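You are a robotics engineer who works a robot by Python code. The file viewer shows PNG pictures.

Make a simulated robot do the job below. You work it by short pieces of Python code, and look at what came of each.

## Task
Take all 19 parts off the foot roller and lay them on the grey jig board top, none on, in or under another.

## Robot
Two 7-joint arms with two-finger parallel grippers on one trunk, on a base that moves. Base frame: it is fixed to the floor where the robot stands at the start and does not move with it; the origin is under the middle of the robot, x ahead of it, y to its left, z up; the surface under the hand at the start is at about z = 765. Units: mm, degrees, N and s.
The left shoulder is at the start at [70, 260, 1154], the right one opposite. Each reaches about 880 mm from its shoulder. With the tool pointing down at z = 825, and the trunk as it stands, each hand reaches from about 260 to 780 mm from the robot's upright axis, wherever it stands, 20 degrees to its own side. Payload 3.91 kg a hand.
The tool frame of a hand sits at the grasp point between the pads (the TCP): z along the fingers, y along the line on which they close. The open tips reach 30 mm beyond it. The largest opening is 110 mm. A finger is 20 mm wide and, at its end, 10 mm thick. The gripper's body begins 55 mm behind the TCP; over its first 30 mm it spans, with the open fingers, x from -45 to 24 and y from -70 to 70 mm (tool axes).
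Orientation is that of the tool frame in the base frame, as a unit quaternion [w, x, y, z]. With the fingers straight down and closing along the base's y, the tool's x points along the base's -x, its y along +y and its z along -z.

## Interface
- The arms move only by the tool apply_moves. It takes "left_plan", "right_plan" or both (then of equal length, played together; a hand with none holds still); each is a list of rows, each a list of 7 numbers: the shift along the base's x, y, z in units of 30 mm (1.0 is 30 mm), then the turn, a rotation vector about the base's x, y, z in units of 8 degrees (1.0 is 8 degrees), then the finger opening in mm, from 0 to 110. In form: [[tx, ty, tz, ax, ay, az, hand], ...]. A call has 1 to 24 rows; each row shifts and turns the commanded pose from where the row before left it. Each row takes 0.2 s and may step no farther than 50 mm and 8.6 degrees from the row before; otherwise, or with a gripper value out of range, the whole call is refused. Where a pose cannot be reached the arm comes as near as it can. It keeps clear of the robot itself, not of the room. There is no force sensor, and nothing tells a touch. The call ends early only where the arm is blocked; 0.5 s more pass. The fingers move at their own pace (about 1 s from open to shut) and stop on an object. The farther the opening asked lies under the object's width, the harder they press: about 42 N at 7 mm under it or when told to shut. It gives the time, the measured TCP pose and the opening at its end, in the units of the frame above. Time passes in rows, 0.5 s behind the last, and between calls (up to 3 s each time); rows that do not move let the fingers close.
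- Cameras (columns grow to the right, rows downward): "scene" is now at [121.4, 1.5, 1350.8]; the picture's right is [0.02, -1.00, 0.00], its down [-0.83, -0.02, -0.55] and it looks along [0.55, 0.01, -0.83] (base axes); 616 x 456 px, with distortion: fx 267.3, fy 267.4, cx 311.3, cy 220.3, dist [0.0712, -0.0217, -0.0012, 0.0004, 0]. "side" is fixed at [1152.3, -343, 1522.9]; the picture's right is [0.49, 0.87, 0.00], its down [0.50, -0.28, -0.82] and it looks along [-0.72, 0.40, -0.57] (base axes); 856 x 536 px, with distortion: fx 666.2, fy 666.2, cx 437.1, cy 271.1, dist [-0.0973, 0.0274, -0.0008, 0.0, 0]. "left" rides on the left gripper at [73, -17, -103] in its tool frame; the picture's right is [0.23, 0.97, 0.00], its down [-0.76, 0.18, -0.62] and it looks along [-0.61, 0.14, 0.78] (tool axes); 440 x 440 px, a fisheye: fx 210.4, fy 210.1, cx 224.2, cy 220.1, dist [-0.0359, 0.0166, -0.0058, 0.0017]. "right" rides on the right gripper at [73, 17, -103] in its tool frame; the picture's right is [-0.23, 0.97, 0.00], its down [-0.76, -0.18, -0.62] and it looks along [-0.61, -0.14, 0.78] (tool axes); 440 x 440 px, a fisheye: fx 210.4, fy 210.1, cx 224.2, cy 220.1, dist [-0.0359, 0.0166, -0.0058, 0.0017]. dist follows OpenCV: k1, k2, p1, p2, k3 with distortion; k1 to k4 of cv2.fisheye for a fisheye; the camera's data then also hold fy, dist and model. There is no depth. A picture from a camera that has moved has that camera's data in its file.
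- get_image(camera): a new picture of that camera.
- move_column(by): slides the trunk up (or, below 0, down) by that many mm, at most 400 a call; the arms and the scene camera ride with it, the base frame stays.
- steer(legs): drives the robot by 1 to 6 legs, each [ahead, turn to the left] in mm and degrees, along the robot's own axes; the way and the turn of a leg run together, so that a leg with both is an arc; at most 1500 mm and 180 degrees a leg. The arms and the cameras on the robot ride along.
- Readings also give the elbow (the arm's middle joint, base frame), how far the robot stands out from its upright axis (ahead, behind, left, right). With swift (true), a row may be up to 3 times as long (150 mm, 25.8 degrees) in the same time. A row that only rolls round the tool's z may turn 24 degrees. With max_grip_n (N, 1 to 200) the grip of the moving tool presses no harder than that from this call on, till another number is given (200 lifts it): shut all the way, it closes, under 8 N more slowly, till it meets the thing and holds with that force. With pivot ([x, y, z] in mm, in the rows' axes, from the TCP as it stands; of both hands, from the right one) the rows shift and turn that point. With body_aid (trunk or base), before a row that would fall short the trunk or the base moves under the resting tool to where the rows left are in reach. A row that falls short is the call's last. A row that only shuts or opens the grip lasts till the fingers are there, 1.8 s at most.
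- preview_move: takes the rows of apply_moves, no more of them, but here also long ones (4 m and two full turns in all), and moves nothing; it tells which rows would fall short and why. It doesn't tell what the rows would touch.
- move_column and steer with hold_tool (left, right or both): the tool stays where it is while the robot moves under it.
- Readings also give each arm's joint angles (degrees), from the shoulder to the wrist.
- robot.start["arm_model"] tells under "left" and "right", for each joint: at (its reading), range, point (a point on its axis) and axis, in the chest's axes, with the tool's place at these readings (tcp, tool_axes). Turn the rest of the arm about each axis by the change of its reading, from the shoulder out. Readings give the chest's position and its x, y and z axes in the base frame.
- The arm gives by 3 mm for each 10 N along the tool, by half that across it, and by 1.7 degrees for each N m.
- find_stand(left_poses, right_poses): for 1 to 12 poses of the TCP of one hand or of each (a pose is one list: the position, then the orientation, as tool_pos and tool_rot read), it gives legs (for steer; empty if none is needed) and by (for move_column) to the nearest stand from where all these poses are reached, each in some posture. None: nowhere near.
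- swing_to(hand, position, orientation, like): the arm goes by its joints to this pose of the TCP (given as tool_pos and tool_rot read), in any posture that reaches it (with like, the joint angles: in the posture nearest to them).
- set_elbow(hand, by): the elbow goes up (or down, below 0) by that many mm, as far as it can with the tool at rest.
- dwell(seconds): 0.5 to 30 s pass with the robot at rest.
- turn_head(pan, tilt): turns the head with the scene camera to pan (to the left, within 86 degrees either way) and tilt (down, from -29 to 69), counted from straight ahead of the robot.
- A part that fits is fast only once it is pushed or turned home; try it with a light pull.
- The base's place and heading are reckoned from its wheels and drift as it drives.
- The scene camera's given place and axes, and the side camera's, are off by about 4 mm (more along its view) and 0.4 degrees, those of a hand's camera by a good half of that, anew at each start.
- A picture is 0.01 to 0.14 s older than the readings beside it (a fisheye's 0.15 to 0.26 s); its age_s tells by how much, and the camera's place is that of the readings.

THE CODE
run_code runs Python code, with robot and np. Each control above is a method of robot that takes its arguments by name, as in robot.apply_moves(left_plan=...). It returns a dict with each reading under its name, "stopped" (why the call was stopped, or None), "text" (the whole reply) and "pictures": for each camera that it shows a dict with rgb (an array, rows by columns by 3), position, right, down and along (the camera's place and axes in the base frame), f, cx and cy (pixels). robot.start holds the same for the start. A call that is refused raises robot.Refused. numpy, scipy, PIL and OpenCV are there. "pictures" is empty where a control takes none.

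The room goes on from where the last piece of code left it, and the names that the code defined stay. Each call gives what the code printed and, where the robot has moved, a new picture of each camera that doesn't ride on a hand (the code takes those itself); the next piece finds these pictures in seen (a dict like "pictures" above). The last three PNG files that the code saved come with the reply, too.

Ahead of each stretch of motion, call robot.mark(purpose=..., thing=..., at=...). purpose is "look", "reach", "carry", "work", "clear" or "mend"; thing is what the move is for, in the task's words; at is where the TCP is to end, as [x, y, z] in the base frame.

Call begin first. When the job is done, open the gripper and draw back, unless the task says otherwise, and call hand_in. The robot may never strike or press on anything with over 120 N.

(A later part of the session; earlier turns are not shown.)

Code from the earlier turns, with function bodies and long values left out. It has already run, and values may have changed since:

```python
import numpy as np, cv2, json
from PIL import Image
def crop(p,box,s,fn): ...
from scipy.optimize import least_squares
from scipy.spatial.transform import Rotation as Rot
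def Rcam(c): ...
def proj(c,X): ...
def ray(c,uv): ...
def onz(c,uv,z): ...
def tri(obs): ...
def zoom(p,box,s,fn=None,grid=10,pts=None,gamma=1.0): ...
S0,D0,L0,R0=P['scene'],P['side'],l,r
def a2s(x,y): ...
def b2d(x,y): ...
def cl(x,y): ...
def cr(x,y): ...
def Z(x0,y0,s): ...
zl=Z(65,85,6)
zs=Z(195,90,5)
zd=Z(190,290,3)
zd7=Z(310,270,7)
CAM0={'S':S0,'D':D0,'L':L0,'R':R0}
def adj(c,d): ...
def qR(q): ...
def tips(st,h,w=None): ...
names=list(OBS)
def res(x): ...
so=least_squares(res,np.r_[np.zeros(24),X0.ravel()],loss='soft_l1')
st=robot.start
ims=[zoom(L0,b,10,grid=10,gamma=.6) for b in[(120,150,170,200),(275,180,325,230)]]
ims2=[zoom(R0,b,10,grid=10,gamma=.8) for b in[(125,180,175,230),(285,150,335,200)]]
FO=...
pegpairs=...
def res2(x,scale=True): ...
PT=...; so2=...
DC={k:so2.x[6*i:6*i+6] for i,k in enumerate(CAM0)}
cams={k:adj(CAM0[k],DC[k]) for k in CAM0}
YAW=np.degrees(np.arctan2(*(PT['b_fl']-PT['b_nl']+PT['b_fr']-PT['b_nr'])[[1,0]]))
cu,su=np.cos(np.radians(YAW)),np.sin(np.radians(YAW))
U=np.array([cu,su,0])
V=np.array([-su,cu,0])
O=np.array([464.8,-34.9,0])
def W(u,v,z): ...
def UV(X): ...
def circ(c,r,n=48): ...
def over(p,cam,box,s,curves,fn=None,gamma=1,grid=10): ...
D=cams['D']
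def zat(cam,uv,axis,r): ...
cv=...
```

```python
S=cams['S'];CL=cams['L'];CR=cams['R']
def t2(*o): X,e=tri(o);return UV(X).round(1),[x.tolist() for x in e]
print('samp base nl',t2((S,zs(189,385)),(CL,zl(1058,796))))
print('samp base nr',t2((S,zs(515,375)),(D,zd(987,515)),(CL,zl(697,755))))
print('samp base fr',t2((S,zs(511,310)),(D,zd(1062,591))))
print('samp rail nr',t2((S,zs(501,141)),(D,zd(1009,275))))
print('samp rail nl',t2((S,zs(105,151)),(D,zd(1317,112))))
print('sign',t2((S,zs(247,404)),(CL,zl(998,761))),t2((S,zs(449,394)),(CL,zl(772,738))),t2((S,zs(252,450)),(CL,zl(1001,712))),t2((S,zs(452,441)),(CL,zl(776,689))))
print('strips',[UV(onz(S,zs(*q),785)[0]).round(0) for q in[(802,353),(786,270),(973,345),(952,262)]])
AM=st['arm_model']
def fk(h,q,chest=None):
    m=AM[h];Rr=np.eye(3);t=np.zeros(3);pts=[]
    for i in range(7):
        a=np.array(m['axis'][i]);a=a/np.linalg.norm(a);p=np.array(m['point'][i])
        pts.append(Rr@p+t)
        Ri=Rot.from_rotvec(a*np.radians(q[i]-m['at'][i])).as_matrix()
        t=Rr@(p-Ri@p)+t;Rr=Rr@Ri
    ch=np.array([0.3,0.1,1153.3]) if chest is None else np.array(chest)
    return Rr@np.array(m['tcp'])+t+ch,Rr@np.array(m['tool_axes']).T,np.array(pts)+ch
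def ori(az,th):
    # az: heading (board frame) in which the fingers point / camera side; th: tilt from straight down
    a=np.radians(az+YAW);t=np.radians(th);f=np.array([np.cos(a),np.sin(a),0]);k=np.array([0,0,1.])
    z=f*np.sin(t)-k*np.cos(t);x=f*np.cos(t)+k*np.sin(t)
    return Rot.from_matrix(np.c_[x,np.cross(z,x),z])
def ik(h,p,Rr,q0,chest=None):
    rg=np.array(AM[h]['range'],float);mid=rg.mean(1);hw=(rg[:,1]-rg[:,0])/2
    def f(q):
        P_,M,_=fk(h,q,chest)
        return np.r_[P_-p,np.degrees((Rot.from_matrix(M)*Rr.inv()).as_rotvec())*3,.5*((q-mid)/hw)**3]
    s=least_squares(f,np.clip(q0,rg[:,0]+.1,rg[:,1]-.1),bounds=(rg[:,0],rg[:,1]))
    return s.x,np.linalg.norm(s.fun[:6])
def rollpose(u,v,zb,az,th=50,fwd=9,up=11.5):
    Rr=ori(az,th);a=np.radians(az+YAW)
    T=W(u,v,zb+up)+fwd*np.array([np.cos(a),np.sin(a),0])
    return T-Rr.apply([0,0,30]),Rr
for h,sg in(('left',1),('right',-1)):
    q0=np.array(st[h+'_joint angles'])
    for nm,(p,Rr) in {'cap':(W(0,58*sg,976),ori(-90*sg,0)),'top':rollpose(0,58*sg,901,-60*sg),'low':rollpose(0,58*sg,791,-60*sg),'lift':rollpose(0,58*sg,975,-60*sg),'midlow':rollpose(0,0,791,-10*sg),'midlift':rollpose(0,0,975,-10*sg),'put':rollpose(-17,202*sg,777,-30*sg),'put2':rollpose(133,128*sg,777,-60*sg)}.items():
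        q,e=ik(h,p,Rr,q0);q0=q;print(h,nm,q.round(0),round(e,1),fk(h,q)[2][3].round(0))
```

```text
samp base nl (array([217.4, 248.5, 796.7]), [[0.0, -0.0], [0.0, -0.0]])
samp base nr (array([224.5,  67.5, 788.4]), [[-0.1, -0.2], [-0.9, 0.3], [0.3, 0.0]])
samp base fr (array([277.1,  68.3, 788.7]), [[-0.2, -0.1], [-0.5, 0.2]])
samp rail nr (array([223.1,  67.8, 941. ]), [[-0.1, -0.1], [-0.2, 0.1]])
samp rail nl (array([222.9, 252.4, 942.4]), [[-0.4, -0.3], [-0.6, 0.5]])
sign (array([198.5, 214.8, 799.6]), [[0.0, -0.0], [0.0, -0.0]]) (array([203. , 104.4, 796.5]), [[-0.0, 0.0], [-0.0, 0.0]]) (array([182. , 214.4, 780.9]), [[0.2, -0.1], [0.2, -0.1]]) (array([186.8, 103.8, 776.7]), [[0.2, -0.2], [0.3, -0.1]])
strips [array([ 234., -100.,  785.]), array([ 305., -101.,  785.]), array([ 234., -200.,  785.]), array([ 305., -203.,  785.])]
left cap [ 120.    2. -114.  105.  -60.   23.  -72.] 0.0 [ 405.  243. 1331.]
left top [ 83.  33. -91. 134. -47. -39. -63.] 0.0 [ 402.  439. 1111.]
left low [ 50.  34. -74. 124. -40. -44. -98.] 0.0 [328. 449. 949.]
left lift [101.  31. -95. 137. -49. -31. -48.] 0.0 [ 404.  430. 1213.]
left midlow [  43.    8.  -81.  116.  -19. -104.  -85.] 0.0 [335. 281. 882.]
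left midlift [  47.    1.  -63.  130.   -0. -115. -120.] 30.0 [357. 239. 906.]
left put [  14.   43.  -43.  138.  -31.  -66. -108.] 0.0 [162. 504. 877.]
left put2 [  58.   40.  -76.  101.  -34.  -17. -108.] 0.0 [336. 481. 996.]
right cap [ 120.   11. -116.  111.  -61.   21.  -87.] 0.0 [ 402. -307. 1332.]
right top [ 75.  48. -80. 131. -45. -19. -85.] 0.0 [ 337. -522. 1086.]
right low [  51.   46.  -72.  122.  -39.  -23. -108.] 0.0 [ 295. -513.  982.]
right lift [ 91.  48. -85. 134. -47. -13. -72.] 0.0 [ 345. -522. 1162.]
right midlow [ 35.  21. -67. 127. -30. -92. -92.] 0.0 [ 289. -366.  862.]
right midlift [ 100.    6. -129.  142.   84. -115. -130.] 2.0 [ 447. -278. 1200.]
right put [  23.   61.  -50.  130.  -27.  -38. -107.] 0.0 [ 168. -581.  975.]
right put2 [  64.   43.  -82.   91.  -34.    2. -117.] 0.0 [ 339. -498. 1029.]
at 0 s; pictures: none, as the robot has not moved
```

```python
import time
def fkfast(h):
    m=AM[h];A=np.array(m['axis']);A=A/np.linalg.norm(A,axis=1)[:,None];Pp=np.array(m['point']);at=np.array(m['at'])
    Ks=[np.array([[0,-a[2],a[1]],[a[2],0,-a[0]],[-a[1],a[0],0]]) for a in A];K2=[k@k for k in Ks];tc=np.array(m['tcp']);TA=np.array(m['tool_axes']).T;I=np.eye(3)
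    def f(q,ch):
        Rr=I;t=np.zeros(3);pts=np.zeros((7,3));ax=np.zeros((7,3));d=np.radians(q-at)
        for i in range(7):
            pts[i]=Rr@Pp[i]+t;ax[i]=Rr@A[i]
            Ri=I+np.sin(d[i])*Ks[i]+(1-np.cos(d[i]))*K2[i]
            t=Rr@(Pp[i]-Ri@Pp[i])+t;Rr=Rr@Ri
        return Rr@tc+t+ch,Rr@TA,pts+ch,ax
    return f
FK={h:fkfast(h) for h in AM}
CH=np.array([0.3,0.1,1153.3])
def ik(h,p,Rr,q0,ch=CH,n=60,ns=1.0):
    rg=np.array(AM[h]['range'],float);mid=rg.mean(1);hw=(rg[:,1]-rg[:,0])/2;q=np.array(q0,float);Rm=Rr.as_matrix()
    for it in range(n):
        P_,M,pts,ax=FK[h](q,ch)
        e=np.r_[p-P_,200*cv2.Rodrigues(Rm@M.T)[0].ravel()]
        J=np.vstack([np.cross(ax,P_-pts).T,200*ax.T])*np.pi/180
        x=(q-mid)/hw;w=1/(1+20*x**20)
        Jw=J*w;Jp=(w[:,None]*J.T)@np.linalg.inv(Jw@J.T+1e-3*np.eye(6))
        g=-ns*6*x**7*100/hw if it<n-8 else 0*x
        dq=Jp@e+(np.eye(7)-Jp@J)@(w*g)
        dq*=min(1,10/max(np.abs(dq).max(),1e-9));q=np.clip(q+dq,rg[:,0],rg[:,1])
    return q,np.linalg.norm(e),np.minimum(q-rg[:,0],rg[:,1]-q).min()
t0=time.time()
for h,sg in(('left',1),('right',-1)):
  for dz in(-150,-75,0,75,150,225):
    for th in(45,50):
      ch=CH+[0,0,dz];q=np.array([50,30,-74,124,-30,-70,-98.]);out=[]
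      for zb in(791,880,970):
        q,e,m=ik(h,*rollpose(0,0,zb,-12*sg,th),q,ch);out.append((q.round(0).astype(int).tolist(),round(e),round(m),int(FK[h](q,ch)[2][3][2])))
      print(h,dz,th,out[0],out[2])
print(time.time()-t0)
```

```text
left -150 45 ([125, -19, -116, 124, -73, -25, 47], 0, 4, 1189) ([147, -6, -105, 120, -66, 0, 30], 0, 17, 1313)
left -150 50 ([47, -1, -66, 127, -2, -115, -118], 32, 0, 752) ([65, -19, -45, 128, 2, -115, -138], 156, 0, 872)
left -75 45 ([27, -6, -48, 122, -34, -114, -108], 0, 1, 755) ([54, -15, -49, 128, 1, -115, -135], 125, 0, 883)
left -75 50 ([30, -2, -53, 123, -38, -112, -99], 0, 3, 760) ([55, -11, -54, 129, 2, -115, -131], 107, 0, 884)
left 0 45 ([30, 2, -58, 115, -39, -104, -90], 0, 11, 831) ([46, -7, -57, 127, 0, -115, -128], 67, 0, 907)
left 0 50 ([40, 7, -75, 116, -29, -102, -82], 0, 13, 868) ([49, -3, -63, 128, 0, -115, -122], 52, 0, 916)
left 75 45 ([43, 10, -87, 107, -16, -93, -82], 0, 22, 953) ([42, 1, -66, 124, 0, -115, -119], 12, 0, 956)
left 75 50 ([54, 8, -106, 107, 1, -93, -80], 0, 22, 997) ([48, 4, -75, 125, 2, -115, -111], 1, 0, 980)
left 150 45 ([47, 8, -107, 96, 16, -83, -94], 0, 31, 1036) ([44, 7, -79, 119, 5, -107, -110], 0, 8, 1033)
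left 150 50 ([52, 4, -122, 94, 35, -84, -98], 0, 25, 1054) ([54, 8, -95, 119, 13, -105, -102], 0, 10, 1080)
left 225 45 ([37, 5, -107, 80, 31, -70, -108], 0, 28, 1071) ([49, 9, -98, 111, 19, -97, -107], 0, 18, 1126)
left 225 50 ([37, 3, -113, 77, 45, -68, -115], 0, 26, 1066) ([59, 6, -114, 111, 29, -97, -99], 0, 18, 1170)
right -150 45 ([124, -7, -121, 138, -68, -38, 37], 0, 6, 1199) ([145, 10, -105, 132, -63, -7, 19], 0, 12, 1307)
right -150 50 ([125, -14, -126, 140, -71, -44, 49], 0, 4, 1197) ([146, 8, -106, 136, -64, -13, 24], 0, 8, 1313)
right -75 45 ([112, -12, -128, 133, -72, -48, 42], 0, 11, 1195) ([139, 3, -112, 137, -62, -20, 27], 0, 7, 1355)
right -75 50 ([112, -20, -135, 135, -79, -54, 58], 0, 3, 1187) ([140, -1, -115, 140, -63, -27, 34], 0, 4, 1360)
right 0 45 ([13, 2, -30, 126, -53, -94, -112], 0, 18, 789) ([23, -23, -20, 138, -29, -115, -156], 49, 0, 848)
right 0 50 ([30, 19, -58, 127, -41, -91, -91], 0, 17, 842) ([20, -23, -19, 140, -35, -115, -154], 20, 0, 838)
right 75 45 ([45, 24, -88, 117, -17, -82, -86], 0, 27, 976) ([28, 5, -48, 135, -1, -112, -145], 0, 3, 902)
right 75 50 ([66, 17, -127, 117, 27, -82, -92], 0, 20, 1061) ([56, 20, -88, 137, 30, -106, -130], 0, 7, 1022)
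right 150 45 ([45, 21, -107, 105, 27, -71, -113], 0, 39, 1038) ([35, 19, -71, 130, 13, -98, -133], 0, 14, 1009)
right 150 50 ([43, 19, -114, 103, 51, -68, -130], 0, 33, 1028) ([62, 22, -108, 130, 33, -94, -116], 0, 14, 1125)
right 225 45 ([36, 19, -103, 91, 29, -59, -118], 0, 42, 1075) ([42, 24, -89, 121, 18, -86, -121], 0, 23, 1112)
right 225 50 ([34, 18, -106, 88, 42, -55, -125], 0, 41, 1066) ([67, 16, -129, 121, 47, -85, -110], 0, 18, 1216)
2.418497085571289
at 0 s; pictures: none, as the robot has not moved
```

```python
def boxpts(x,y,z,st_=6):
    g=[np.linspace(a,b,max(2,int(np.ceil((b-a)/st_))+1)) for a,b in(x,y,z)]
    G=np.array(np.meshgrid(*g,indexing='ij')).reshape(3,-1).T
    m=np.zeros(len(G),bool)
    for i,(a,b) in enumerate((x,y,z)): m|=np.isclose(G[:,i],a)|np.isclose(G[:,i],b)
    return G[m]
def handpts(h,w):
    s=-1 if h=='left' else 1;w=w/2+1;L_=[]
    for a in(-1,1):
        L_+=[boxpts((-10,10),sorted((a*w,a*(w+9.5))),(0,30),4),boxpts((-10,10),sorted((a*w,a*(w+15))),(-55,0),5)]
    L_+=[boxpts((-24,24),(-72,72),(-85,-55),8),boxpts((-45,-24),(-22,22),(-100,-55),8),boxpts((-35,35),(-62,62),(-125,-85),8),boxpts((55,100),(17*s-20,17*s+20),(-135,-90),8),boxpts((-45,45),(-45,45),(-235,-125),10)]
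    return np.vstack(L_)
def UVs(X): X=X-O;return np.c_[X@U,X@V,X[:,2]]
def sdf(ob,Q):
    if ob[0]=='c':
        _,u,v,r,z0,z1=ob;a=np.hypot(Q[:,0]-u,Q[:,1]-v)-r;b=np.maximum(z0-Q[:,2],Q[:,2]-z1)
        return np.hypot(np.maximum(a,0),np.maximum(b,0))+np.minimum(np.maximum(a,b),0)
    _,lo,hi=ob;d=np.maximum(np.array(lo)-Q,Q-np.array(hi));return np.linalg.norm(np.maximum(d,0),axis=1)+np.minimum(d.max(1),0)
FIX={n:('c',*UV(PT[n])[:2],5,770,785) for n in names if n[0]=='p'}
FIX.update({'nest':('b',(-40,-107,770),(41,107,787.5)),'base':('b',(-29,-93,770),(29,93,791)),'sample':('b',(222,67,770),(282,253,964)),'sign':('b',(182,103,770),(208,216,800)),
 's1':('b',(232,-106,770),(308,-95,787)),'s2':('b',(232,-208,770),(308,-196,787))})
for v in(-58,0,58): FIX['rod%d'%v]=('c',0,v,5.5,791,960)
def clear(h,p,Rr,w,obs,n=3):
    Q=UVs(p+Rr.apply(handpts(h,w)))
    return sorted([(round(float(sdf(o,Q).min()),1),k) for k,o in obs.items()])[:n]
def topdown(u,v,ztip,az): return W(u,v,ztip+30),ori(az,0)
LAY=[('right','cap',272,-152,20),('right','cap',250,-243,20),('right','cap',205,-243,20),('left','rail',112,8,-90),
('left','r',140,142,-50),('left','r',135,212,-50),('left','r',56,140,-60),('left','r',58,208,-55),('left','r',-17,202,-55),
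('right','r',270,22,55),('right','r',195,25,60),('right','r',272,-52,50),('right','r',198,-48,55),('right','r',208,-138,50),
('right','r',133,-125,40),('right','r',133,-203,25),('right','r',64,-132,45),('right','r',58,-205,25),('right','r',-17,-203,25)]
def checklay(LAY):
    obs=dict(FIX)
    for v in(-58,0,58): obs['st%d'%v]=('c',0,v,23,791,928)
    obs['toprail']=('b',(-29,-93,928),(29,93,964))
    for i,(h,k,u,v,az) in enumerate(LAY):
        if k=='cap': p,Rr=topdown(u,v,781,az);w=38;me=('c',u,v,14.5,777,798)
        elif k=='rail': del obs['toprail'];p,Rr=topdown(u,v,780,az);w=68;me=('b',(u-28.5,v-92.5,777),(u+28.5,v+92.5,791))
        else: p,Rr=rollpose(u,v,777,az);w=55;me=('c',u,v,22.5,777,804.5)
        if i==14: del obs['st58'],obs['st-58']
        c=clear(h,p,Rr,w,obs)
        Q=np.c_[circ([u,v,0],me[3])[:,:2],np.full(48,780)] if me[0]=='c' else boxpts((u-28.5,u+28.5),(v-92.5,v+92.5),(780,781))
        g=sorted([(round(float(sdf(o,Q).min()),1),k2) for k2,o in obs.items()])[:1]
        q,e,m=ik(h,p,Rr,[60,30,-80,100,-30,-20,-100.],CH+[0,0,150*(i>=14)])
        print(i,h,k,c,'gap',g,'ik',q.round(0),round(e),round(m))
        obs['%s%d'%(k,i)]=me
checklay(LAY)
```

```text
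0 right cap [(12.9, 's2'), (14.9, 's1'), (84.4, 'pRx')] gap [(29.5, 's2')] ik [  90.   -6. -147.   25.  -18.   65.  -33.] 145 0
1 right cap [(3.9, 's2'), (47.3, 'cap0'), (58.5, 'pRo4')] gap [(20.5, 's2')] ik [  85.   -3. -147.   14.  -44.   63.  -65.] 83 0
2 right cap [(17.0, 'pRo4'), (18.1, 'cap1'), (27.3, 's2')] gap [(14.7, 'pRo4')] ik [  89.    7. -126.   32.  -68.   30.  -83.] 0 16
3 left rail [(17.0, 'st0'), (24.7, 'st58'), (26.5, 'nest')] gap [(26.3, 'pRx')] ik [  92.  -11. -117.   58.  -67.   16. -104.] 0 12
4 left r [(3.0, 'sign'), (7.4, 'rail3'), (26.0, 'pLi3')] gap [(19.0, 'rail3')] ik [  59.   41.  -79.  105.  -29.  -27. -101.] 0 39
5 left r [(11.7, 'sign'), (17.6, 'pLi3'), (19.0, 'r4')] gap [(20.5, 'pLo3')] ik [  57.   51.  -79.  107.  -28.  -20. -105.] 0 37
6 left r [(4.1, 'pLi3'), (5.7, 'nest'), (15.6, 'base')] gap [(13.8, 'nest')] ik [  55.   47.  -81.  117.  -29.  -26. -106.] 0 27
7 left r [(6.4, 'pLo3'), (13.8, 'pLi2'), (14.9, 'r5')] gap [(21.7, 'pLo2')] ik [  53.   56.  -79.  119.  -25.  -24. -107.] 0 25
8 left r [(9.1, 'pLi1'), (10.6, 'pLo2'), (12.7, 'r7')] gap [(25.2, 'pLi1')] ik [  46.   59.  -80.  132.  -20.  -34. -110.] 0 12
9 right r [(10.6, 'sample'), (40.0, 's1'), (44.8, 'rail3')] gap [(22.5, 'sample')] ik [  71.   11.  -86.   52.  -32.    6. -114.] 0 34
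10 right r [(11.3, 'rail3'), (12.0, 'r9'), (35.0, 'pRx')] gap [(27.5, 'sample')] ik [  68.   21.  -84.   75.  -34.   -3. -113.] 0 44
11 right r [(11.1, 's1'), (19.0, 'r9'), (26.8, 'cap0')] gap [(20.5, 's1')] ik [  70.   20.  -84.   59.  -32.    4. -113.] 0 43
12 right r [(11.9, 'r11'), (13.7, 'rail3'), (17.4, 's1')] gap [(22.7, 'pRx')] ik [  67.   29.  -83.   79.  -33.   -3. -112.] 0 51
13 right r [(10.5, 'cap0'), (16.4, 'pRx'), (19.9, 's2')] gap [(17.5, 's1')] ik [  66.   37.  -82.   78.  -32.    1. -113.] 0 52
14 right r [(3.8, 'rail3'), (12.7, 'pRi4'), (16.7, 'r13')] gap [(18.0, 'rail3')] ik [  47.   36.  -85.   81.  -11.  -12. -118.] 0 54
15 right r [(10.8, 'pRo4'), (11.2, 'pRi3'), (14.6, 'r14')] gap [(25.4, 'pRi3')] ik [  43.   42.  -82.   85.   -5.  -20. -113.] 0 59
16 right r [(-2.1, 'nest'), (3.2, 'pRi3'), (14.3, 'base')] gap [(11.5, 'nest')] ik [  43.   43.  -86.   92.   -8.  -13. -123.] 0 49
17 right r [(10.3, 'pRo3'), (10.5, 'r16'), (11.8, 'pRi2')] gap [(24.0, 'pRo2')] ik [  36.   49.  -83.   98.    3.  -26. -117.] 0 46
18 right r [(10.6, 'pRi1'), (11.0, 'pRo2'), (28.5, 'pRo1')] gap [(24.7, 'pRi1')] ik [  28.   54.  -85.  108.   13.  -30. -125.] 0 36
at 0 s; pictures: none, as the robot has not moved
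```

```python
LAY=[['right','cap',202,-132,20],['right','cap',203,-188,20],['right','cap',203,-244,20],['left','rail',112,0,-90],
['left','r',136,140,-62],['left','r',135,210,-55],['left','r',56,138,-70],['left','r',58,208,-55],['left','r',-17,202,-55],
['right','r',270,20,55],['right','r',195,25,60],['right','r',272,-52,50],['right','r',275,-152,45],['right','r',278,-243,65],['right','r',198,-48,52],
['right','r',133,-130,42],['right','r',133,-203,25],['right','r',58,-205,25],['right','r',-17,-203,25]]
HP={(h,w):handpts(h,w) for h in('left','right') for w in(37,68,53)}
HPL={k:v[v[:,2]>-100] for k,v in HP.items()}
def meof(e):
    h,k,u,v,az=e
    return ('c',u,v,14.5,777,798) if k=='cap' else ('b',(u-28.5,v-92.5,777),(u+28.5,v+92.5,791)) if k=='rail' else ('c',u,v,22.5,777,804.5)
def putpose(e):
    h,k,u,v,az=e
    return (*topdown(u,v,781,az),37) if k=='cap' else (*topdown(u,v,780,az),68) if k=='rail' else (*rollpose(u,v,777,az),53)
def obs_at(LAY,i):
    obs=dict(FIX)
    for v in((-58,0,58) if i<14 else (0,)): obs['st%d'%v]=('c',0,v,23,791,928)
    if i<3: obs['toprail']=('b',(-29,-93,928),(29,93,964))
    for j in range(i): obs['%s%d'%(LAY[j][1],j)]=meof(LAY[j])
    return obs
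def near(o,u,v):
    return (np.hypot(o[1]-u,o[2]-v)<(110 if o[5]<810 else 260)) if o[0]=='c' else True
def cl_i(LAY,i,only=None):
    e=LAY[i];p,Rr,w=putpose(e);Q=UVs(p+Rr.apply(HP[e[0],w]));Ql=Q[Q[:,2]<830];out={}
    for k,o in obs_at(LAY,i).items():
        if only and k!=only or not near(o,e[2],e[3]): continue
        hi=o[5] if o[0]=='c' else o[2][2]
        out[k]=float(sdf(o,Ql if hi<810 else Q).min())*(1 if hi<795 or k[0] in 'rc' and k[:3]!='rod' else .6)
    r=22.5 if e[1]=='r' else 14.5
    if e[1]!='rail' and not only: out['edge']=min(321-e[2],e[2]+98,280-abs(e[3]))-r
    return out
def cost(LAY,i,az0):
    c=sum(np.exp(-d/4) for d in cl_i(LAY,i).values())
    for j in range(i+1,19):
        if np.hypot(LAY[j][2]-LAY[i][2],LAY[j][3]-LAY[i][3])<(150 if i==3 else 100): c+=sum(np.exp(-d/4) for d in cl_i(LAY,j,'%s%d'%(LAY[i][1],i)).values())
    return c+.03*((LAY[i][4]-az0)/15)**2
AZ0=[e[4] for e in LAY];t0=time.time()
for rnd,stp in enumerate((4,3,2,1)):
    for i in range(19):
        best=cost(LAY,i,AZ0[i])
        for k in((2,3) if i==3 else (2,3,4)):
            for s in(1,-1):
                for _ in range(3):
                    d=s*stp*(2 if k==4 else 1);LAY[i][k]+=d;c=cost(LAY,i,AZ0[i])
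                    if c<best-2e-3 and not(LAY[i][1]=='cap' and LAY[i][2]>205): best=c
                    else: LAY[i][k]-=d;break
print(time.time()-t0)
for i,e in enumerate(LAY):
    p,Rr,w=putpose(e);q,er,m=ik(e[0],p,Rr,[60,30,-80,100,-30,-20,-100.],CH+[0,0,150*(i>=14)])
    print(i,e,sorted([(round(d,1),k) for k,d in cl_i(LAY,i).items()])[:3],q.round(0),round(er),round(m))
```

```text
2.8688971996307373
0 ['right', 'cap', 205, -126, 18] [(13.8, 'pRx'), (23.5, 's1'), (29.6, 'pRi4')] [  89.   -4. -129.   32.  -66.   32.  -69.] 0 18
1 ['right', 'cap', 203, -184, 4] [(14.2, 'cap0'), (15.6, 'pRi4'), (17.3, 's2')] [  89.    3. -122.   34.  -70.   26.  -63.] 0 14
2 ['right', 'cap', 203, -244, 12] [(15.3, 'cap1'), (17.7, 'pRo4'), (21.5, 'edge')] [  89.    8. -124.   33.  -69.   28.  -76.] 0 15
3 ['left', 'rail', 115, 8, -90] [(12.0, 'st0'), (16.3, 'st58'), (22.3, 'st-58')] [  92.  -11. -117.   57.  -67.   16. -105.] 0 12
4 ['left', 'r', 113, 147, -62] [(16.3, 'rail3'), (17.5, 'sign'), (20.5, 'pLi3')] [  60.   44.  -81.  105.  -31.  -15. -109.] 0 39
5 ['left', 'r', 131, 228, -47] [(16.9, 'sign'), (18.2, 'pLo3'), (22.0, 'r4')] [  56.   53.  -78.  109.  -26.  -22. -103.] 0 35
6 ['left', 'r', 31, 142, -78] [(15.0, 'nest'), (21.7, 'r4'), (21.8, 'pLi2')] [  59.   48.  -83.  113.  -34.   -8. -116.] 0 31
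7 ['left', 'r', 51, 208, -71] [(13.3, 'pLo3'), (16.4, 'pLi2'), (18.1, 'r6')] [  57.   56.  -81.  113.  -31.   -6. -116.] 0 31
8 ['left', 'r', -23, 209, -51] [(11.5, 'pLo2'), (11.7, 'pLi1'), (15.1, 'r7')] [  43.   60.  -80.  134.  -17.  -39. -110.] 0 10
9 ['right', 'r', 283, 9, 63] [(15.5, 'edge'), (16.5, 'sample'), (28.3, 's1')] [  75.    6.  -94.   36.  -33.   25. -120.] 0 29
10 ['right', 'r', 205, 32, 60] [(17.1, 'rail3'), (19.7, 'r9'), (20.4, 'sample')] [  69.   19.  -85.   71.  -34.   -2. -113.] 0 42
11 ['right', 'r', 283, -48, 66] [(14.4, 'r9'), (15.5, 'edge'), (18.0, 's1')] [  76.    9.  -99.   33.  -32.   35. -122.] 0 31
12 ['right', 'r', 278, -152, 61] [(14.2, 's2'), (17.2, 's1'), (20.4, 'cap0')] [  76.   21.  -96.   39.  -34.   34. -125.] 0 37
13 ['right', 'r', 285, -244, 73] [(13.5, 'edge'), (13.9, 's2'), (21.7, 'cap2')] [  72.   14. -125.    4.    0.   76. -104.] 25 2
14 ['right', 'r', 202, -42, 52] [(15.4, 'rail3'), (19.2, 's1'), (20.1, 'r11')] [  56.   19.  -90.   55.  -18.    5. -121.] 0 42
15 ['right', 'r', 118, -137, 48] [(17.1, 'rail3'), (17.7, 'pRi4'), (28.7, 'pRi3')] [  49.   38.  -87.   80.  -13.   -4. -122.] 0 50
16 ['right', 'r', 130, -226, 21] [(16.8, 'pRo4'), (27.2, 'pRi3'), (28.2, 'r15')] [  42.   44.  -81.   86.   -3.  -22. -111.] 0 58
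17 ['right', 'r', 60, -186, 15] [(16.2, 'pRi2'), (23.0, 'pRo3'), (23.8, 'r16')] [  35.   45.  -84.  100.   10.  -39. -116.] 0 44
18 ['right', 'r', -17, -203, 9] [(15.6, 'pRi1'), (16.6, 'pRo2'), (22.6, 'pRo1')] [  25.   49.  -86.  111.   30.  -46. -128.] 0 33
at 0 s; pictures: none, as the robot has not moved
```

```python
LAY=[['right','cap',203,-130,15],['right','cap',203,-186,15],['right','cap',203,-242,15],['left','rail',113,0,-90],
['left','r',136,140,-62],['left','r',135,210,-55],['left','r',56,138,-70],['left','r',58,208,-55],['left','r',-17,202,-55],
['right','r',274,18,55],['right','r',198,28,60],['right','r',275,-50,55],['right','r',275,-152,45],['right','r',56,-138,70],['right','r',198,-45,52],
['right','r',133,-130,42],['right','r',133,-203,25],['right','r',58,-205,25],['right','r',-17,-203,20]]
_cl=cl_i
def cl_i(LAY,i,only=None):
    out=_cl(LAY,i,only);e=LAY[i]
    if e[1]!='rail':
        r=22.5 if e[1]=='r' else 14.5
        for k,o in obs_at(LAY,i).items():
            if k in out: out['self_'+k]=float(sdf(o,np.array([[e[2],e[3],780.]]))[0])-r
        if 'edge' in out: out['edge']*=.6
    return out
AZ0=[e[4] for e in LAY]
for rnd,stp in enumerate((3,2,2,1)):
    for i in range(19):
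        best=cost(LAY,i,AZ0[i])
        for k in((2,3) if i<=3 else (2,3,4)):
            for s in(1,-1):
                for _ in range(3):
                    d=s*stp*(2 if k==4 else 1);LAY[i][k]+=d;c=cost(LAY,i,AZ0[i])
                    if c<best-2e-3 and not(LAY[i][1]=='cap' and LAY[i][2]>204): best=c
                    else: LAY[i][k]-=d;break
for i,e in enumerate(LAY):
    p,Rr,w=putpose(e);q,er,m=ik(e[0],p,Rr,[60,30,-80,100,-30,-20,-100.],CH+[0,0,150*(i>=14)])
    print(i,e,sorted([(round(d,1),k) for k,d in cl_i(LAY,i).items()])[:3],q.round(0),round(er),round(m))
CMD={h:[np.array(st[h+'_tool_pos'],float),qR(st[h+'_tool_rot']),110.] for h in('left','right')}
def longrows(h,poses):
    p,Rr,w=CMD[h];rows=[]
    for P_,R_ in poses:
        rows.append([*((P_-p)/30),*(np.degrees((R_*Rr.inv()).as_rotvec())/8),w]);p,Rr=P_,R_
    return [[float(x) for x in r_] for r_ in rows]
pv=robot.preview_move(right_plan=longrows('right',[topdown(0,-58,1000,20),topdown(0,-58,946,20),topdown(0,-58,990,20),topdown(203,-130,960,15),topdown(203,-130,781,15)]))
print(pv)
```

```text
0 ['right', 'cap', 204, -124, 15] [(12.6, 'pRx'), (18.8, 'self_s1'), (23.4, 's1')] [  89.   -4. -128.   33.  -67.   31.  -66.] 0 17
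1 ['right', 'cap', 203, -183, 15] [(11.4, 'pRi4'), (11.8, 's2'), (13.9, 'cap0')] [  89.    3. -122.   34.  -70.   26.  -73.] 0 14
2 ['right', 'cap', 204, -242, 15] [(13.6, 'self_pRo4'), (14.1, 'cap1'), (14.1, 'edge')] [  89.    7. -125.   32.  -69.   28.  -79.] 0 15
3 ['left', 'rail', 115, 11, -90] [(12.1, 'st0'), (15.5, 'st58'), (22.6, 'rod0')] [  92.  -11. -117.   58.  -67.   16. -104.] 0 12
4 ['left', 'r', 128, 143, -72] [(8.4, 'sign'), (11.2, 'self_pLi3'), (14.4, 'rail3')] [  64.   42.  -83.   96.  -34.   -2. -116.] 0 48
5 ['left', 'r', 136, 225, -47] [(13.5, 'sign'), (15.2, 'self_pLo3'), (19.5, 'edge')] [  56.   52.  -78.  108.  -27.  -22. -103.] 0 36
6 ['left', 'r', 52, 139, -82] [(11.0, 'pLi3'), (11.3, 'self_nest'), (12.6, 'self_pLi2')] [  62.   46.  -84.  107.  -35.   -1. -119.] 0 37
7 ['left', 'r', 53, 206, -69] [(13.1, 'pLo3'), (14.1, 'pLi2'), (19.4, 'self_pLo2')] [  57.   56.  -81.  114.  -30.   -8. -115.] 0 30
8 ['left', 'r', -26, 210, -59] [(13.2, 'pLi1'), (13.3, 'self_pLo1'), (13.6, 'pLo2')] [  46.   61.  -80.  131.  -21.  -29. -113.] 0 13
9 ['right', 'r', 277, 12, 61] [(12.9, 'edge'), (14.1, 'sample'), (30.8, 's1')] [  74.    9.  -91.   43.  -33.   18. -119.] 0 32
10 ['right', 'r', 201, 30, 60] [(13.9, 'rail3'), (16.0, 'r9'), (20.0, 'self_sample')] [  68.   19.  -85.   73.  -34.   -2. -113.] 0 42
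11 ['right', 'r', 277, -50, 73] [(12.9, 'edge'), (16.5, 'cap0'), (17.0, 'self_r9')] [  77.    6. -112.   26.  -23.   49. -117.] 0 24
12 ['right', 'r', 273, -154, 57] [(12.7, 's2'), (15.3, 'edge'), (17.5, 's1')] [  74.   25.  -91.   48.  -34.   25. -122.] 0 46
13 ['right', 'r', 49, -138, 82] [(9.5, 'self_nest'), (12.1, 'self_pRi2'), (13.5, 'pRi3')] [  68.   48.  -88.   96.  -39.   18. -131.] 0 41
14 ['right', 'r', 200, -45, 46] [(14.9, 'rail3'), (17.1, 'cap0'), (18.3, 'r11')] [  54.   20.  -88.   60.  -15.   -3. -118.] 0 43
15 ['right', 'r', 129, -130, 42] [(10.9, 'r13'), (11.9, 'rail3'), (12.9, 'pRi4')] [  48.   37.  -86.   81.  -11.  -10. -119.] 0 53
16 ['right', 'r', 133, -212, 13] [(15.1, 'pRo4'), (16.8, 'pRi3'), (19.4, 'self_pRo3')] [  41.   41.  -81.   87.    1.  -33. -109.] 0 57
17 ['right', 'r', 57, -216, 17] [(14.7, 'pRo3'), (16.2, 'self_pRo2'), (17.4, 'r13')] [  34.   48.  -83.  100.    8.  -34. -115.] 0 44
18 ['right', 'r', -17, -203, 8] [(15.9, 'pRi1'), (17.0, 'pRo2'), (22.3, 'pRo1')] [  25.   48.  -86.  111.   32.  -47. -129.] 0 33
{'stopped': None, 'text': 'every row is in reach', 'every row is in reach': '', 'pictures': {}}
at 0 s; pictures: scene, side
```

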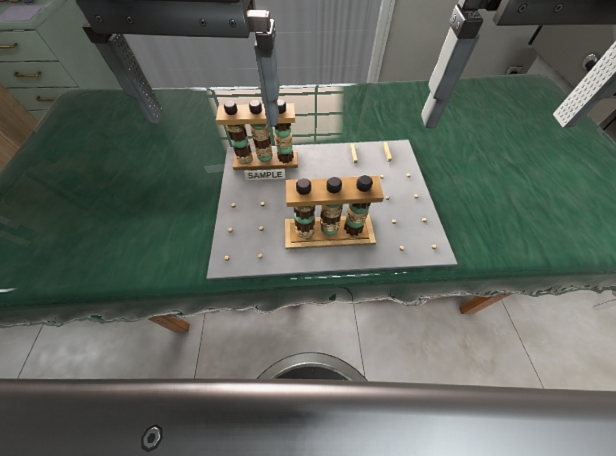

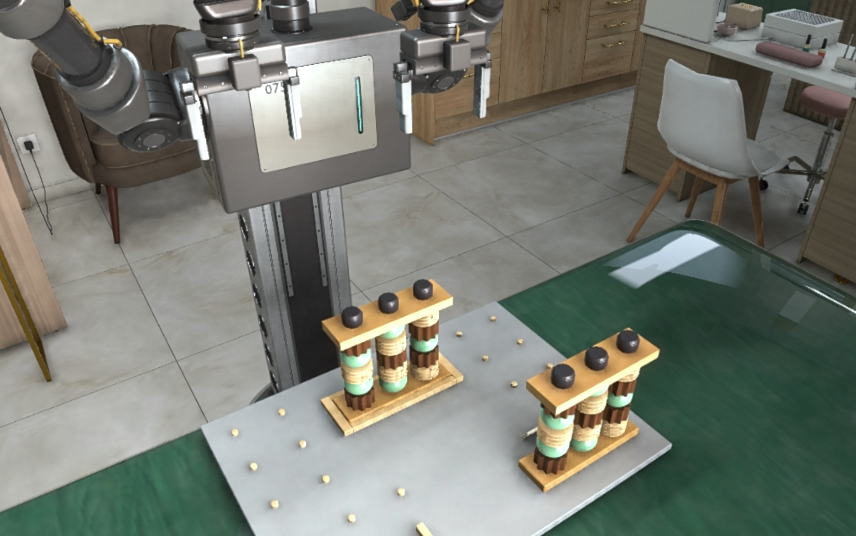

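```python
from scipy.spatial.transform import Slerp
def slerp(a,b,t): return Rot.from_rotvec((b*a.inv()).as_rotvec()*t)*a
def plan(h,wps,acc=20.,start=None):
    # wps: (p,R,w,blend,vmax[mm per row] of the leg that leads there)
    c=CMD[h] if start is None else start
    N=[(np.array(c[0],float),c[1],c[2],0,wps[0][4])]+[(np.array(a[0],float),*a[1:]) for a in wps]
    def mix(a,b,t): return (a[0]+(b[0]-a[0])*t,slerp(a[1],b[1],t),a[2]+(b[2]-a[2])*t,a[3]+(b[3]-a[3])*t)
    Ls=[max(np.linalg.norm(N[i+1][0]-N[i][0]),1e-3) for i in range(len(N)-1)]
    fa=[0]+[min(N[i][3]/Ls[i-1],.5 if i>1 and N[i-1][3]>0 else 1) for i in range(1,len(N)-1)]+[0]
    fb=[0]+[min(N[i][3]/Ls[i],.5 if i<len(N)-2 and N[i+1][3]>0 else 1) for i in range(1,len(N)-1)]+[0]
    S_=[]
    for i in range(len(N)-1):
        v=N[i+1][4];a=(*N[i][:3],v);b=(*N[i+1][:3],v)
        for t in np.linspace(fb[i],1-fa[i+1],24): S_.append(mix(a,b,t))
        if i<len(N)-2 and N[i+1][3]>0:
            v2=N[i+2][4];A=mix(a,b,1-fa[i+1]);B=(*N[i+1][:3],(v+v2)/2);C=mix((*N[i+1][:3],v2),(*N[i+2][:3],v2),fb[i+1])
            for t in np.linspace(0,1,18)[1:-1]: S_.append(mix(mix(A,B,t),mix(B,C,t),t))
    ds=np.array([max(np.linalg.norm(b[0]-a[0]),5.5*np.degrees((b[1]*a[1].inv()).magnitude()),1e-6) for a,b in zip(S_,S_[1:])])
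    v=np.array([s[3] for s in S_],float);v[0]=v[-1]=min(3,v[0],v[-1])
    for i in range(len(ds)): v[i+1]=min(v[i+1],np.sqrt(v[i]**2+2*acc*ds[i]))
    for i in range(len(ds))[::-1]: v[i]=min(v[i],np.sqrt(v[i+1]**2+2*acc*ds[i]))
    T=np.r_[0,np.cumsum(2*ds/(v[1:]+v[:-1]))];n=int(np.ceil(T[-1]));out=[]
    for t in np.linspace(0,T[-1],n+1)[1:]:
        i=min(np.searchsorted(T,t)-1,len(ds)-1);out.append(mix(S_[i],S_[i+1],min(1,(t-T[i])/(T[i+1]-T[i])))[:3])
    return out
def torows(h,path):
    p,Rr,_=CMD[h];rows=[]
    for P_,R_,w in path:
        rows.append([float(x) for x in(*((P_-p)/30),*(np.degrees((R_*Rr.inv()).as_rotvec())/8),np.clip(w,0,110))]);p,Rr=P_,R_
    return rows
LAST=dict(st)
def rep(h):
    r_=LAST;e=np.array(r_[h+'_tool_pos'])-CMD[h][0];a=np.degrees((qR(r_[h+'_tool_rot'])*CMD[h][1].inv()).as_rotvec())
    print(f"t={r_['t']} {h} err",e.round(1),a.round(1),'w',r_[h+'_gripper_width'],'q',r_[h+'_joint angles'],'chest',r_['chest position'][2],'STOP:'+str(r_['stopped']) if r_['stopped'] else '')
def run(h,path,**kw):
    global LAST
    for k in range(0,len(path),24):
        seg=path[k:k+24]
        LAST=robot.apply_moves(**{h+'_plan':torows(h,seg)},**kw);CMD[h]=list(seg[-1])
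        rep(h)
        if LAST['stopped']: print(LAST['text']);raise RuntimeError('stopped')
    return LAST
def grip(h,w,**kw): return run(h,[(CMD[h][0],CMD[h][1],w)],**kw)
def shot(c):
    p=robot.get_image(camera=c)['pictures'][c];return p,adj(p,DC[{'left':'L','right':'R','scene':'S','side':'D'}[c]])
def mark(pu,th,at): robot.mark(purpose=pu,thing=th,at=[float(x) for x in at])
p,Rr=topdown(0,-58,992,15)
path=plan('right',[(p+[0,0,60],slerp(CMD['right'][1],Rr,.88),48,60,44),(p,Rr,44,0,44)])
print(len(path),robot.preview_move(right_plan=torows('right',path))['text'])
print(np.degrees((Rr*CMD['right'][1].inv()).as_rotvec()))
```

```text
22 every row is in reach
[ 1.32684710e-01  1.87996362e-01 -1.60312880e+02]
at 0 s; pictures: scene, side
```

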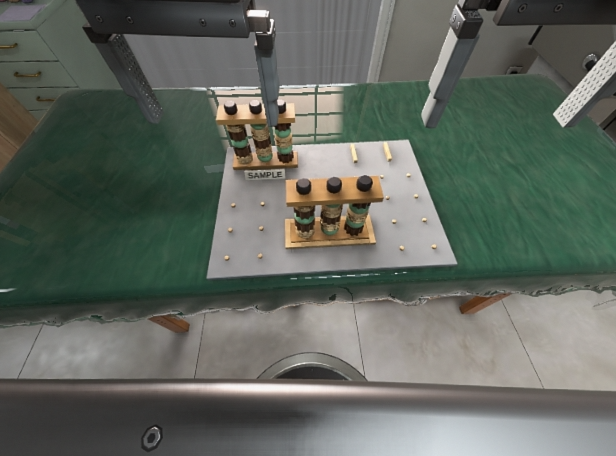

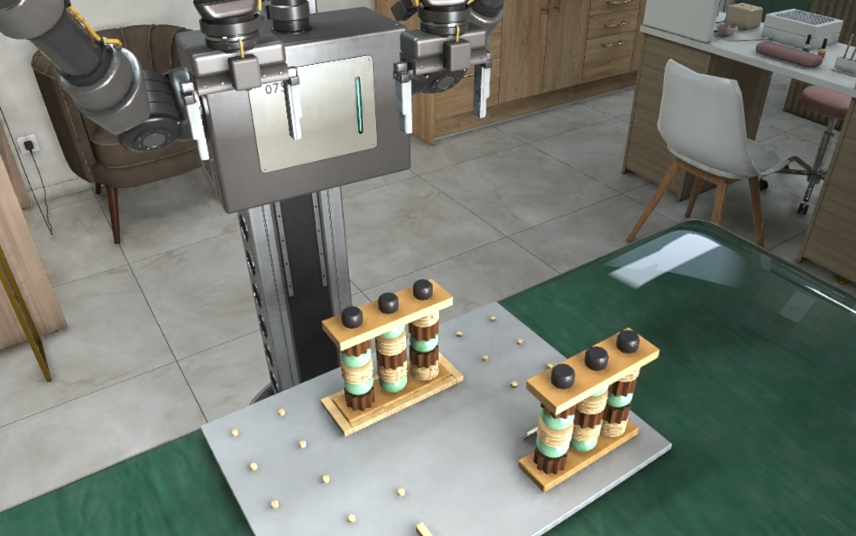

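```python
mark('reach','right cap',topdown(0,-58,947,15)[0])
run('right',path)
r1,c1=shot('right')
def capcurves(vs=(-58,0,58),dz=0): return [circ(W(0,v,z+dz),r_) for v in vs for z,r_ in((963.3,11),(946,14.5))]
railc=np.array([W(a,b,942.7) for a,b in[(-28.5,-92.5),(28.5,-92.5),(28.5,92.5),(-28.5,92.5),(-28.5,-92.5)]])
def dense(c,n=12): return np.vstack([np.linspace(a,b,n) for a,b in zip(c,c[1:])])
over(r1,c1,(100,60,400,280),4,capcurves()+[dense(railc)],'a.png',grid=20)
d1,cd=shot('side')
zoom(d1,(250,100,500,350),4,'b.png',grid=20,pts=proj(cd,tips(LAST,'right')))
```

```text
t=5.2 right err [-0.1  1.1 -0.4] [-0.2  0.2 -0.2] w 44.0 q [121.8, 13.0, -108.5, 109.1, -69.7, 25.8, -13.7] chest 1151.3
at 5 s; pictures: scene, side, a.png, b.png
```

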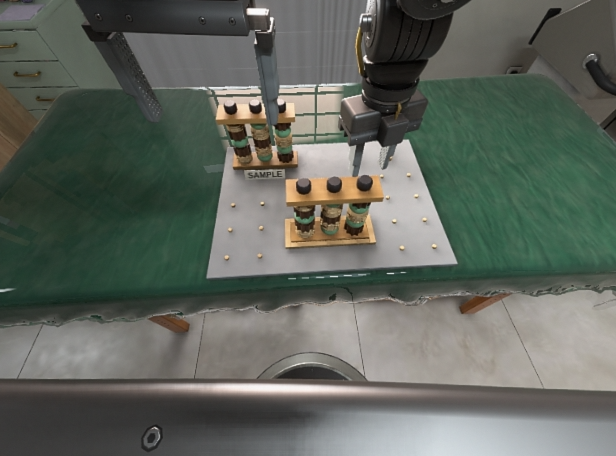

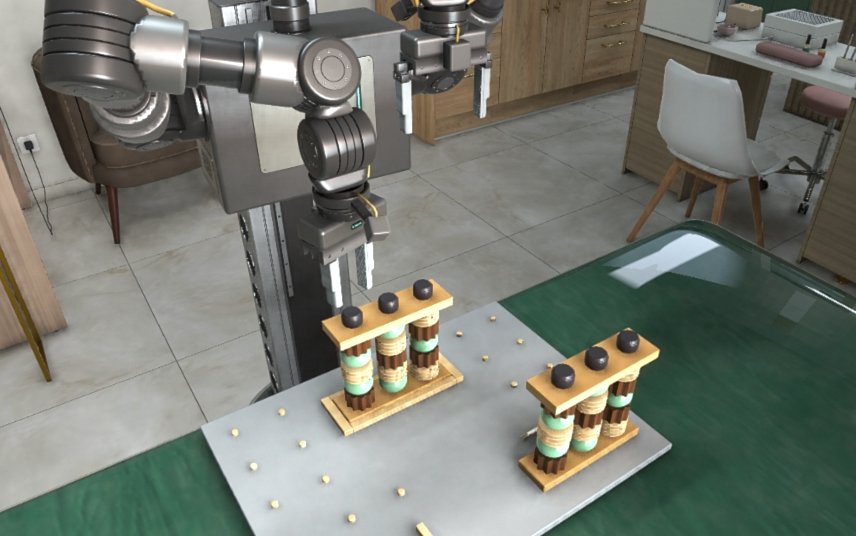

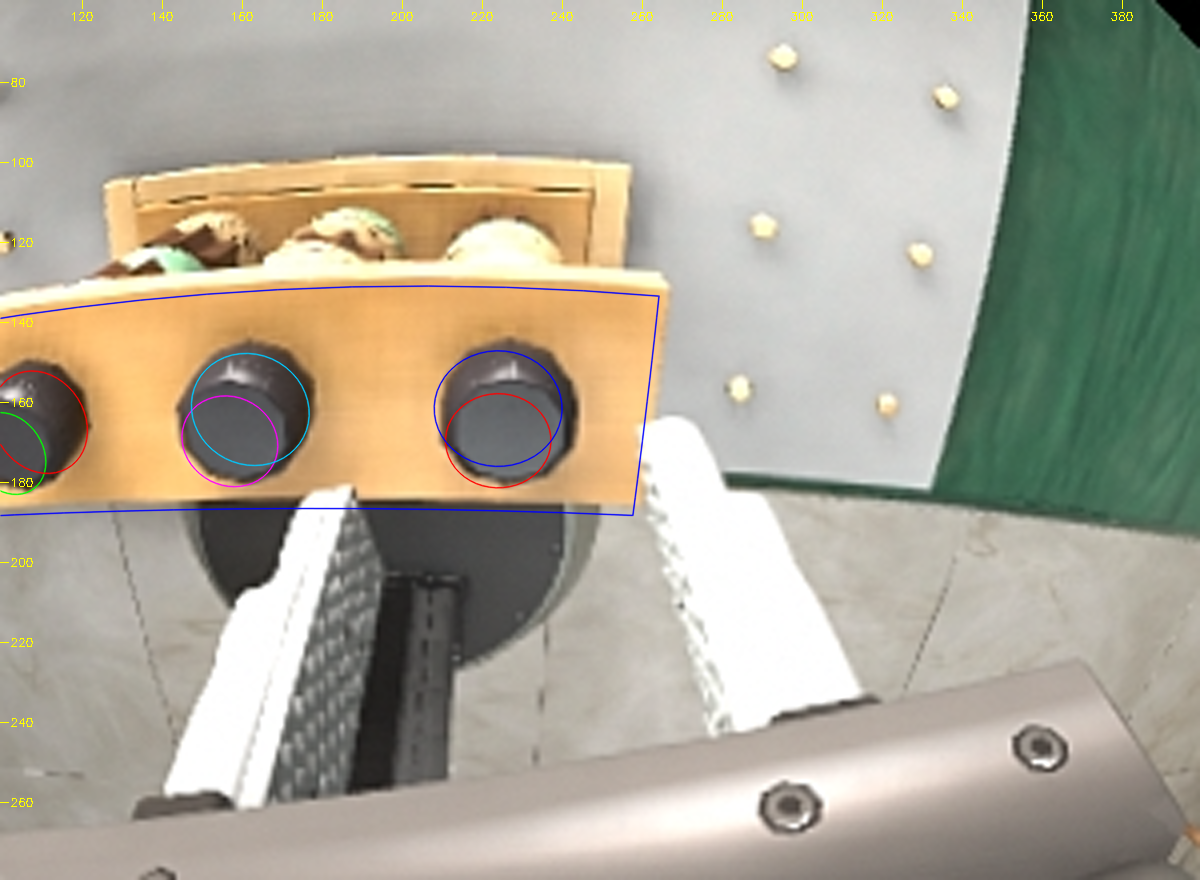

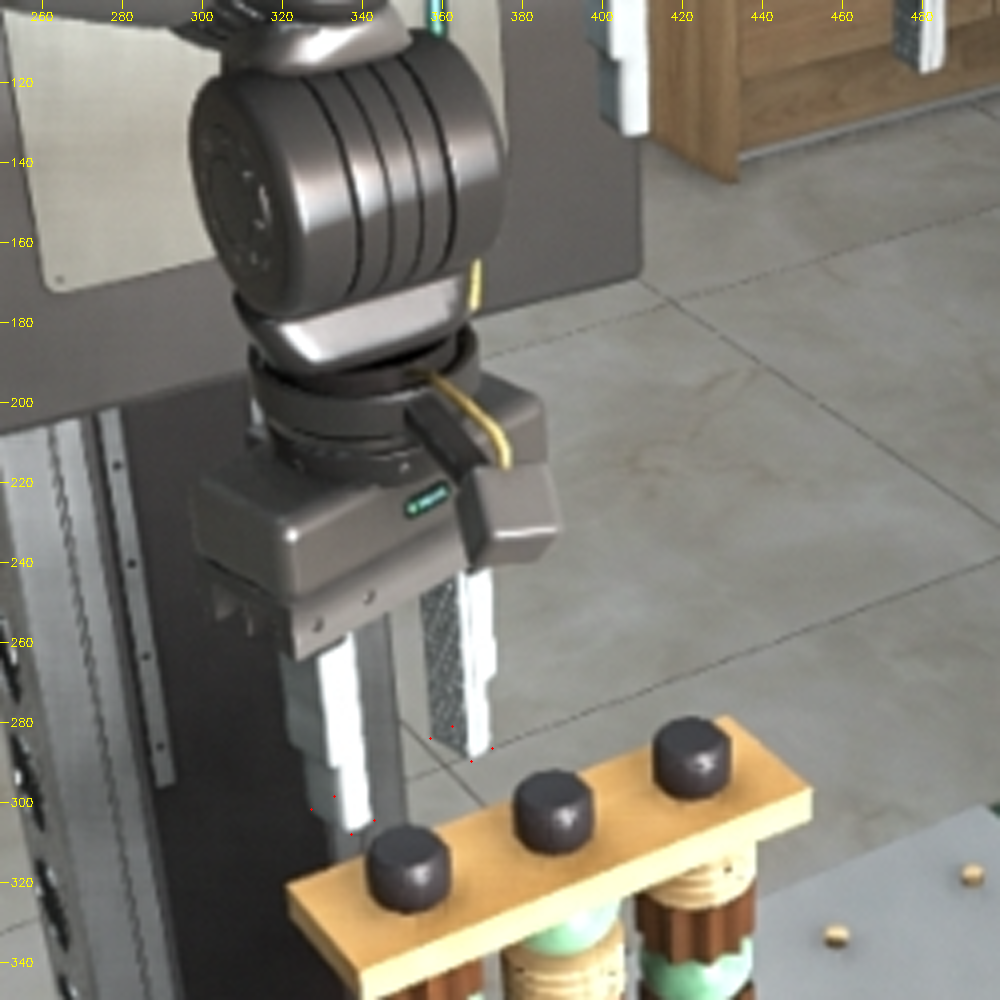

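```python
def blob(p,uv,rad=4):
    # centre of a pale-wood peg near uv
    im=p['rgb'].astype(float);u,v=uv
    for _ in range(4):
        x0,y0=int(round(u))-rad-2,int(round(v))-rad-2
        pa=im[y0:y0+2*rad+5,x0:x0+2*rad+5]
        if x0<0 or y0<0 or pa.shape[:2]!=(2*rad+5,2*rad+5): return None
        s=pa[...,0]-pa[...,2];s=s-np.median(s)
        if s.max()<18: return None
        w=np.clip(s/s.max()*2-.5,0,1);yy,xx=np.mgrid[:2*rad+5,:2*rad+5]
        u,v=x0+(w*xx).sum()/w.sum(),y0+(w*yy).sum()/w.sum()
    return (u,v)
ob={}
for n in names:
    if n[0]=='p':
        q=proj(c1,PT[n])[0];b=blob(r1,q,6)
        if b: print(n,q.round(1),(np.array(b)-q).round(1));ob[n]=b
zoom(r1,(0,0,440,300),3,'a.png',grid=20,pts=proj(c1,np.array([PT[n] for n in names])))
zoom(r1,(130,120,290,220),9,'b.png',pts=proj(c1,tips(LAST,'right',46)))
```

```text
pLo2 [ 71.  128.1] [-0.3 -1. ]
pLo3 [65.5 92.6] [-0.1 -1.1]
pLi2 [100.6 121.5] [-0.5 -0.8]
pLi3 [95.9 82.8] [-0.1 -1.1]
pRo1 [320.7 161.5] [0.7 0. ]
pRo2 [328.6 124.1] [ 0.9 -0.1]
pRo3 [335.   84.5] [ 0.8 -0.2]
pRo4 [338.8  45.7] [ 1.  -0.2]
pRi1 [283.8 157.3] [ 0.6 -0. ]
pRi2 [289.6 117.2] [ 0.9 -0.3]
pRi3 [294.1  75. ] [ 1.  -0.3]
pRi4 [297.2  33.8] [ 1.2 -0.5]
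pRx [249.2  26.2] [ 1.2 -0.8]
at 5 s; pictures: a.png, b.png
```

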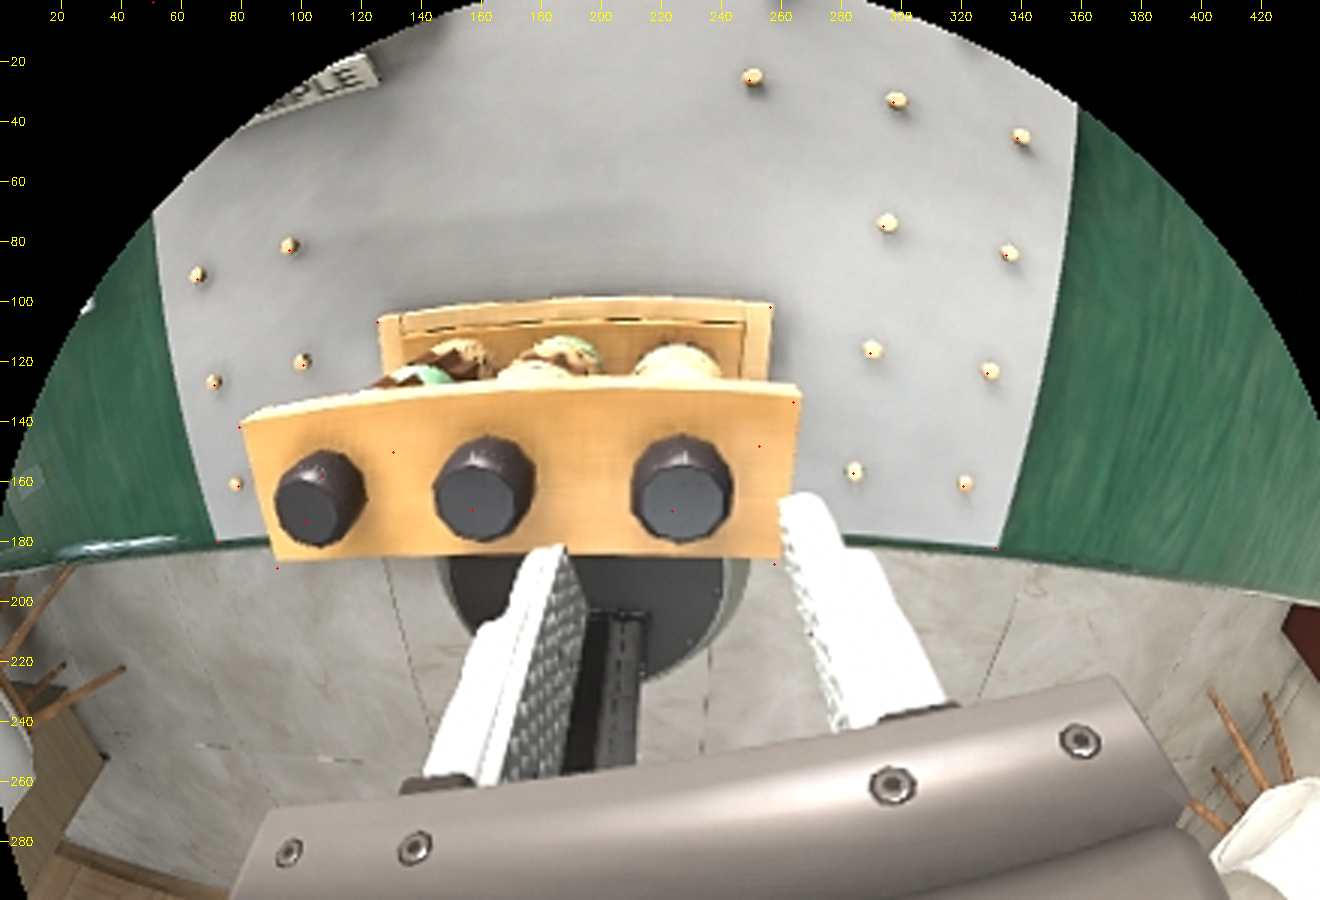

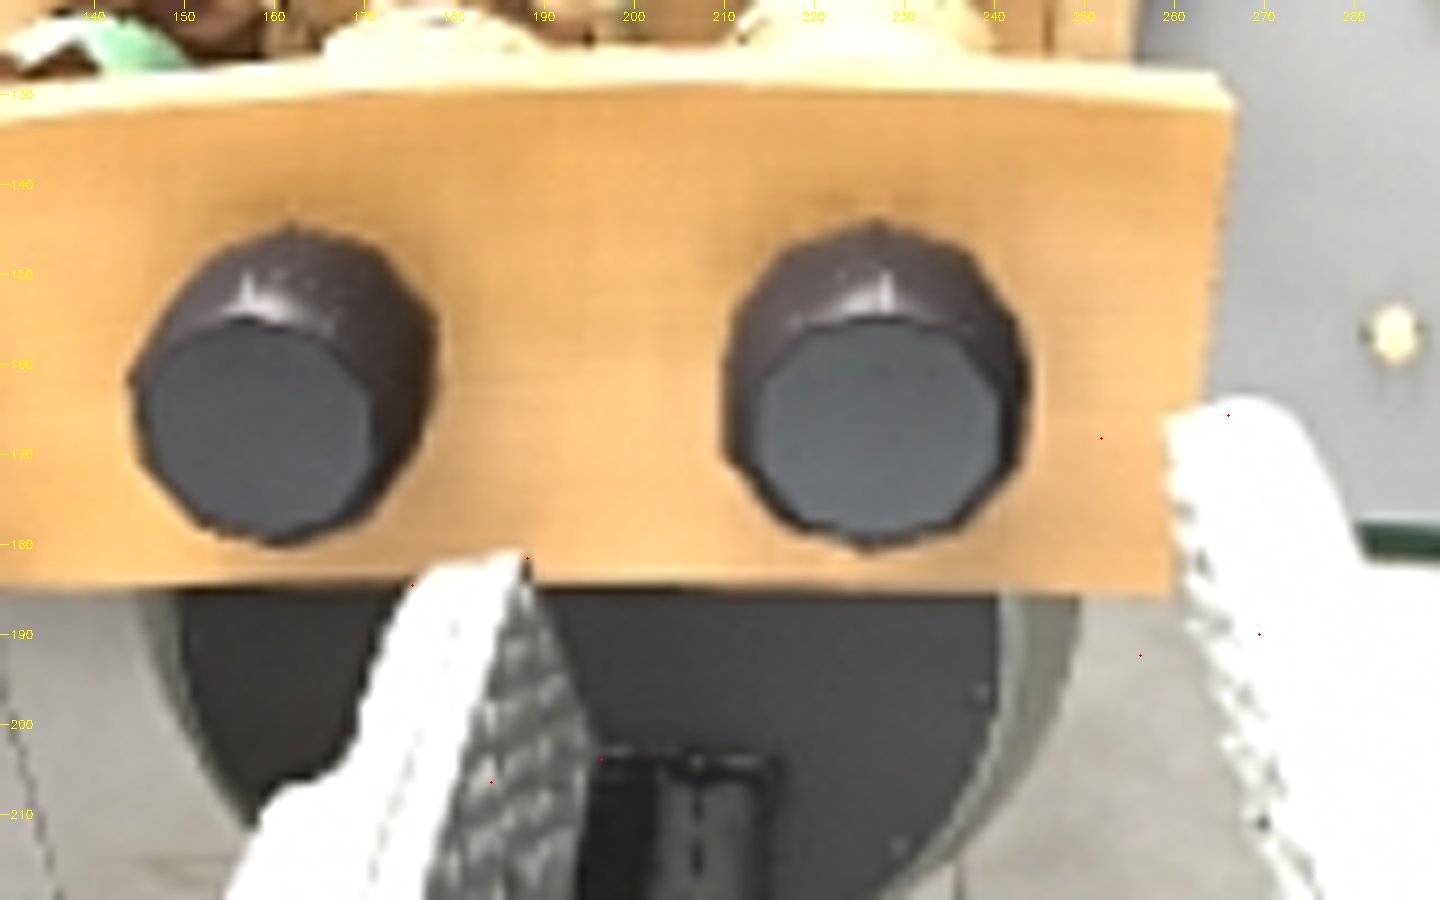

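```python
print(r1['age_s'],r1['position'])
g=robot.get_image(camera='right');print(g['text'])
r1,c1=shot('right');print(r1['age_s'],r1['position'])
zoom(r1,(130,120,290,220),9,'b.png',pts=proj(c1,tips(LAST,'right',46)))
over(r1,c1,(60,60,360,280),4,capcurves()+[dense(railc)],'a.png',grid=20)
```

```text
0.229 [ 544.1  -84.6 1124.2]
taken
0.229 [ 544.1  -84.6 1124.2]
at 5 s; pictures: b.png, a.png
```

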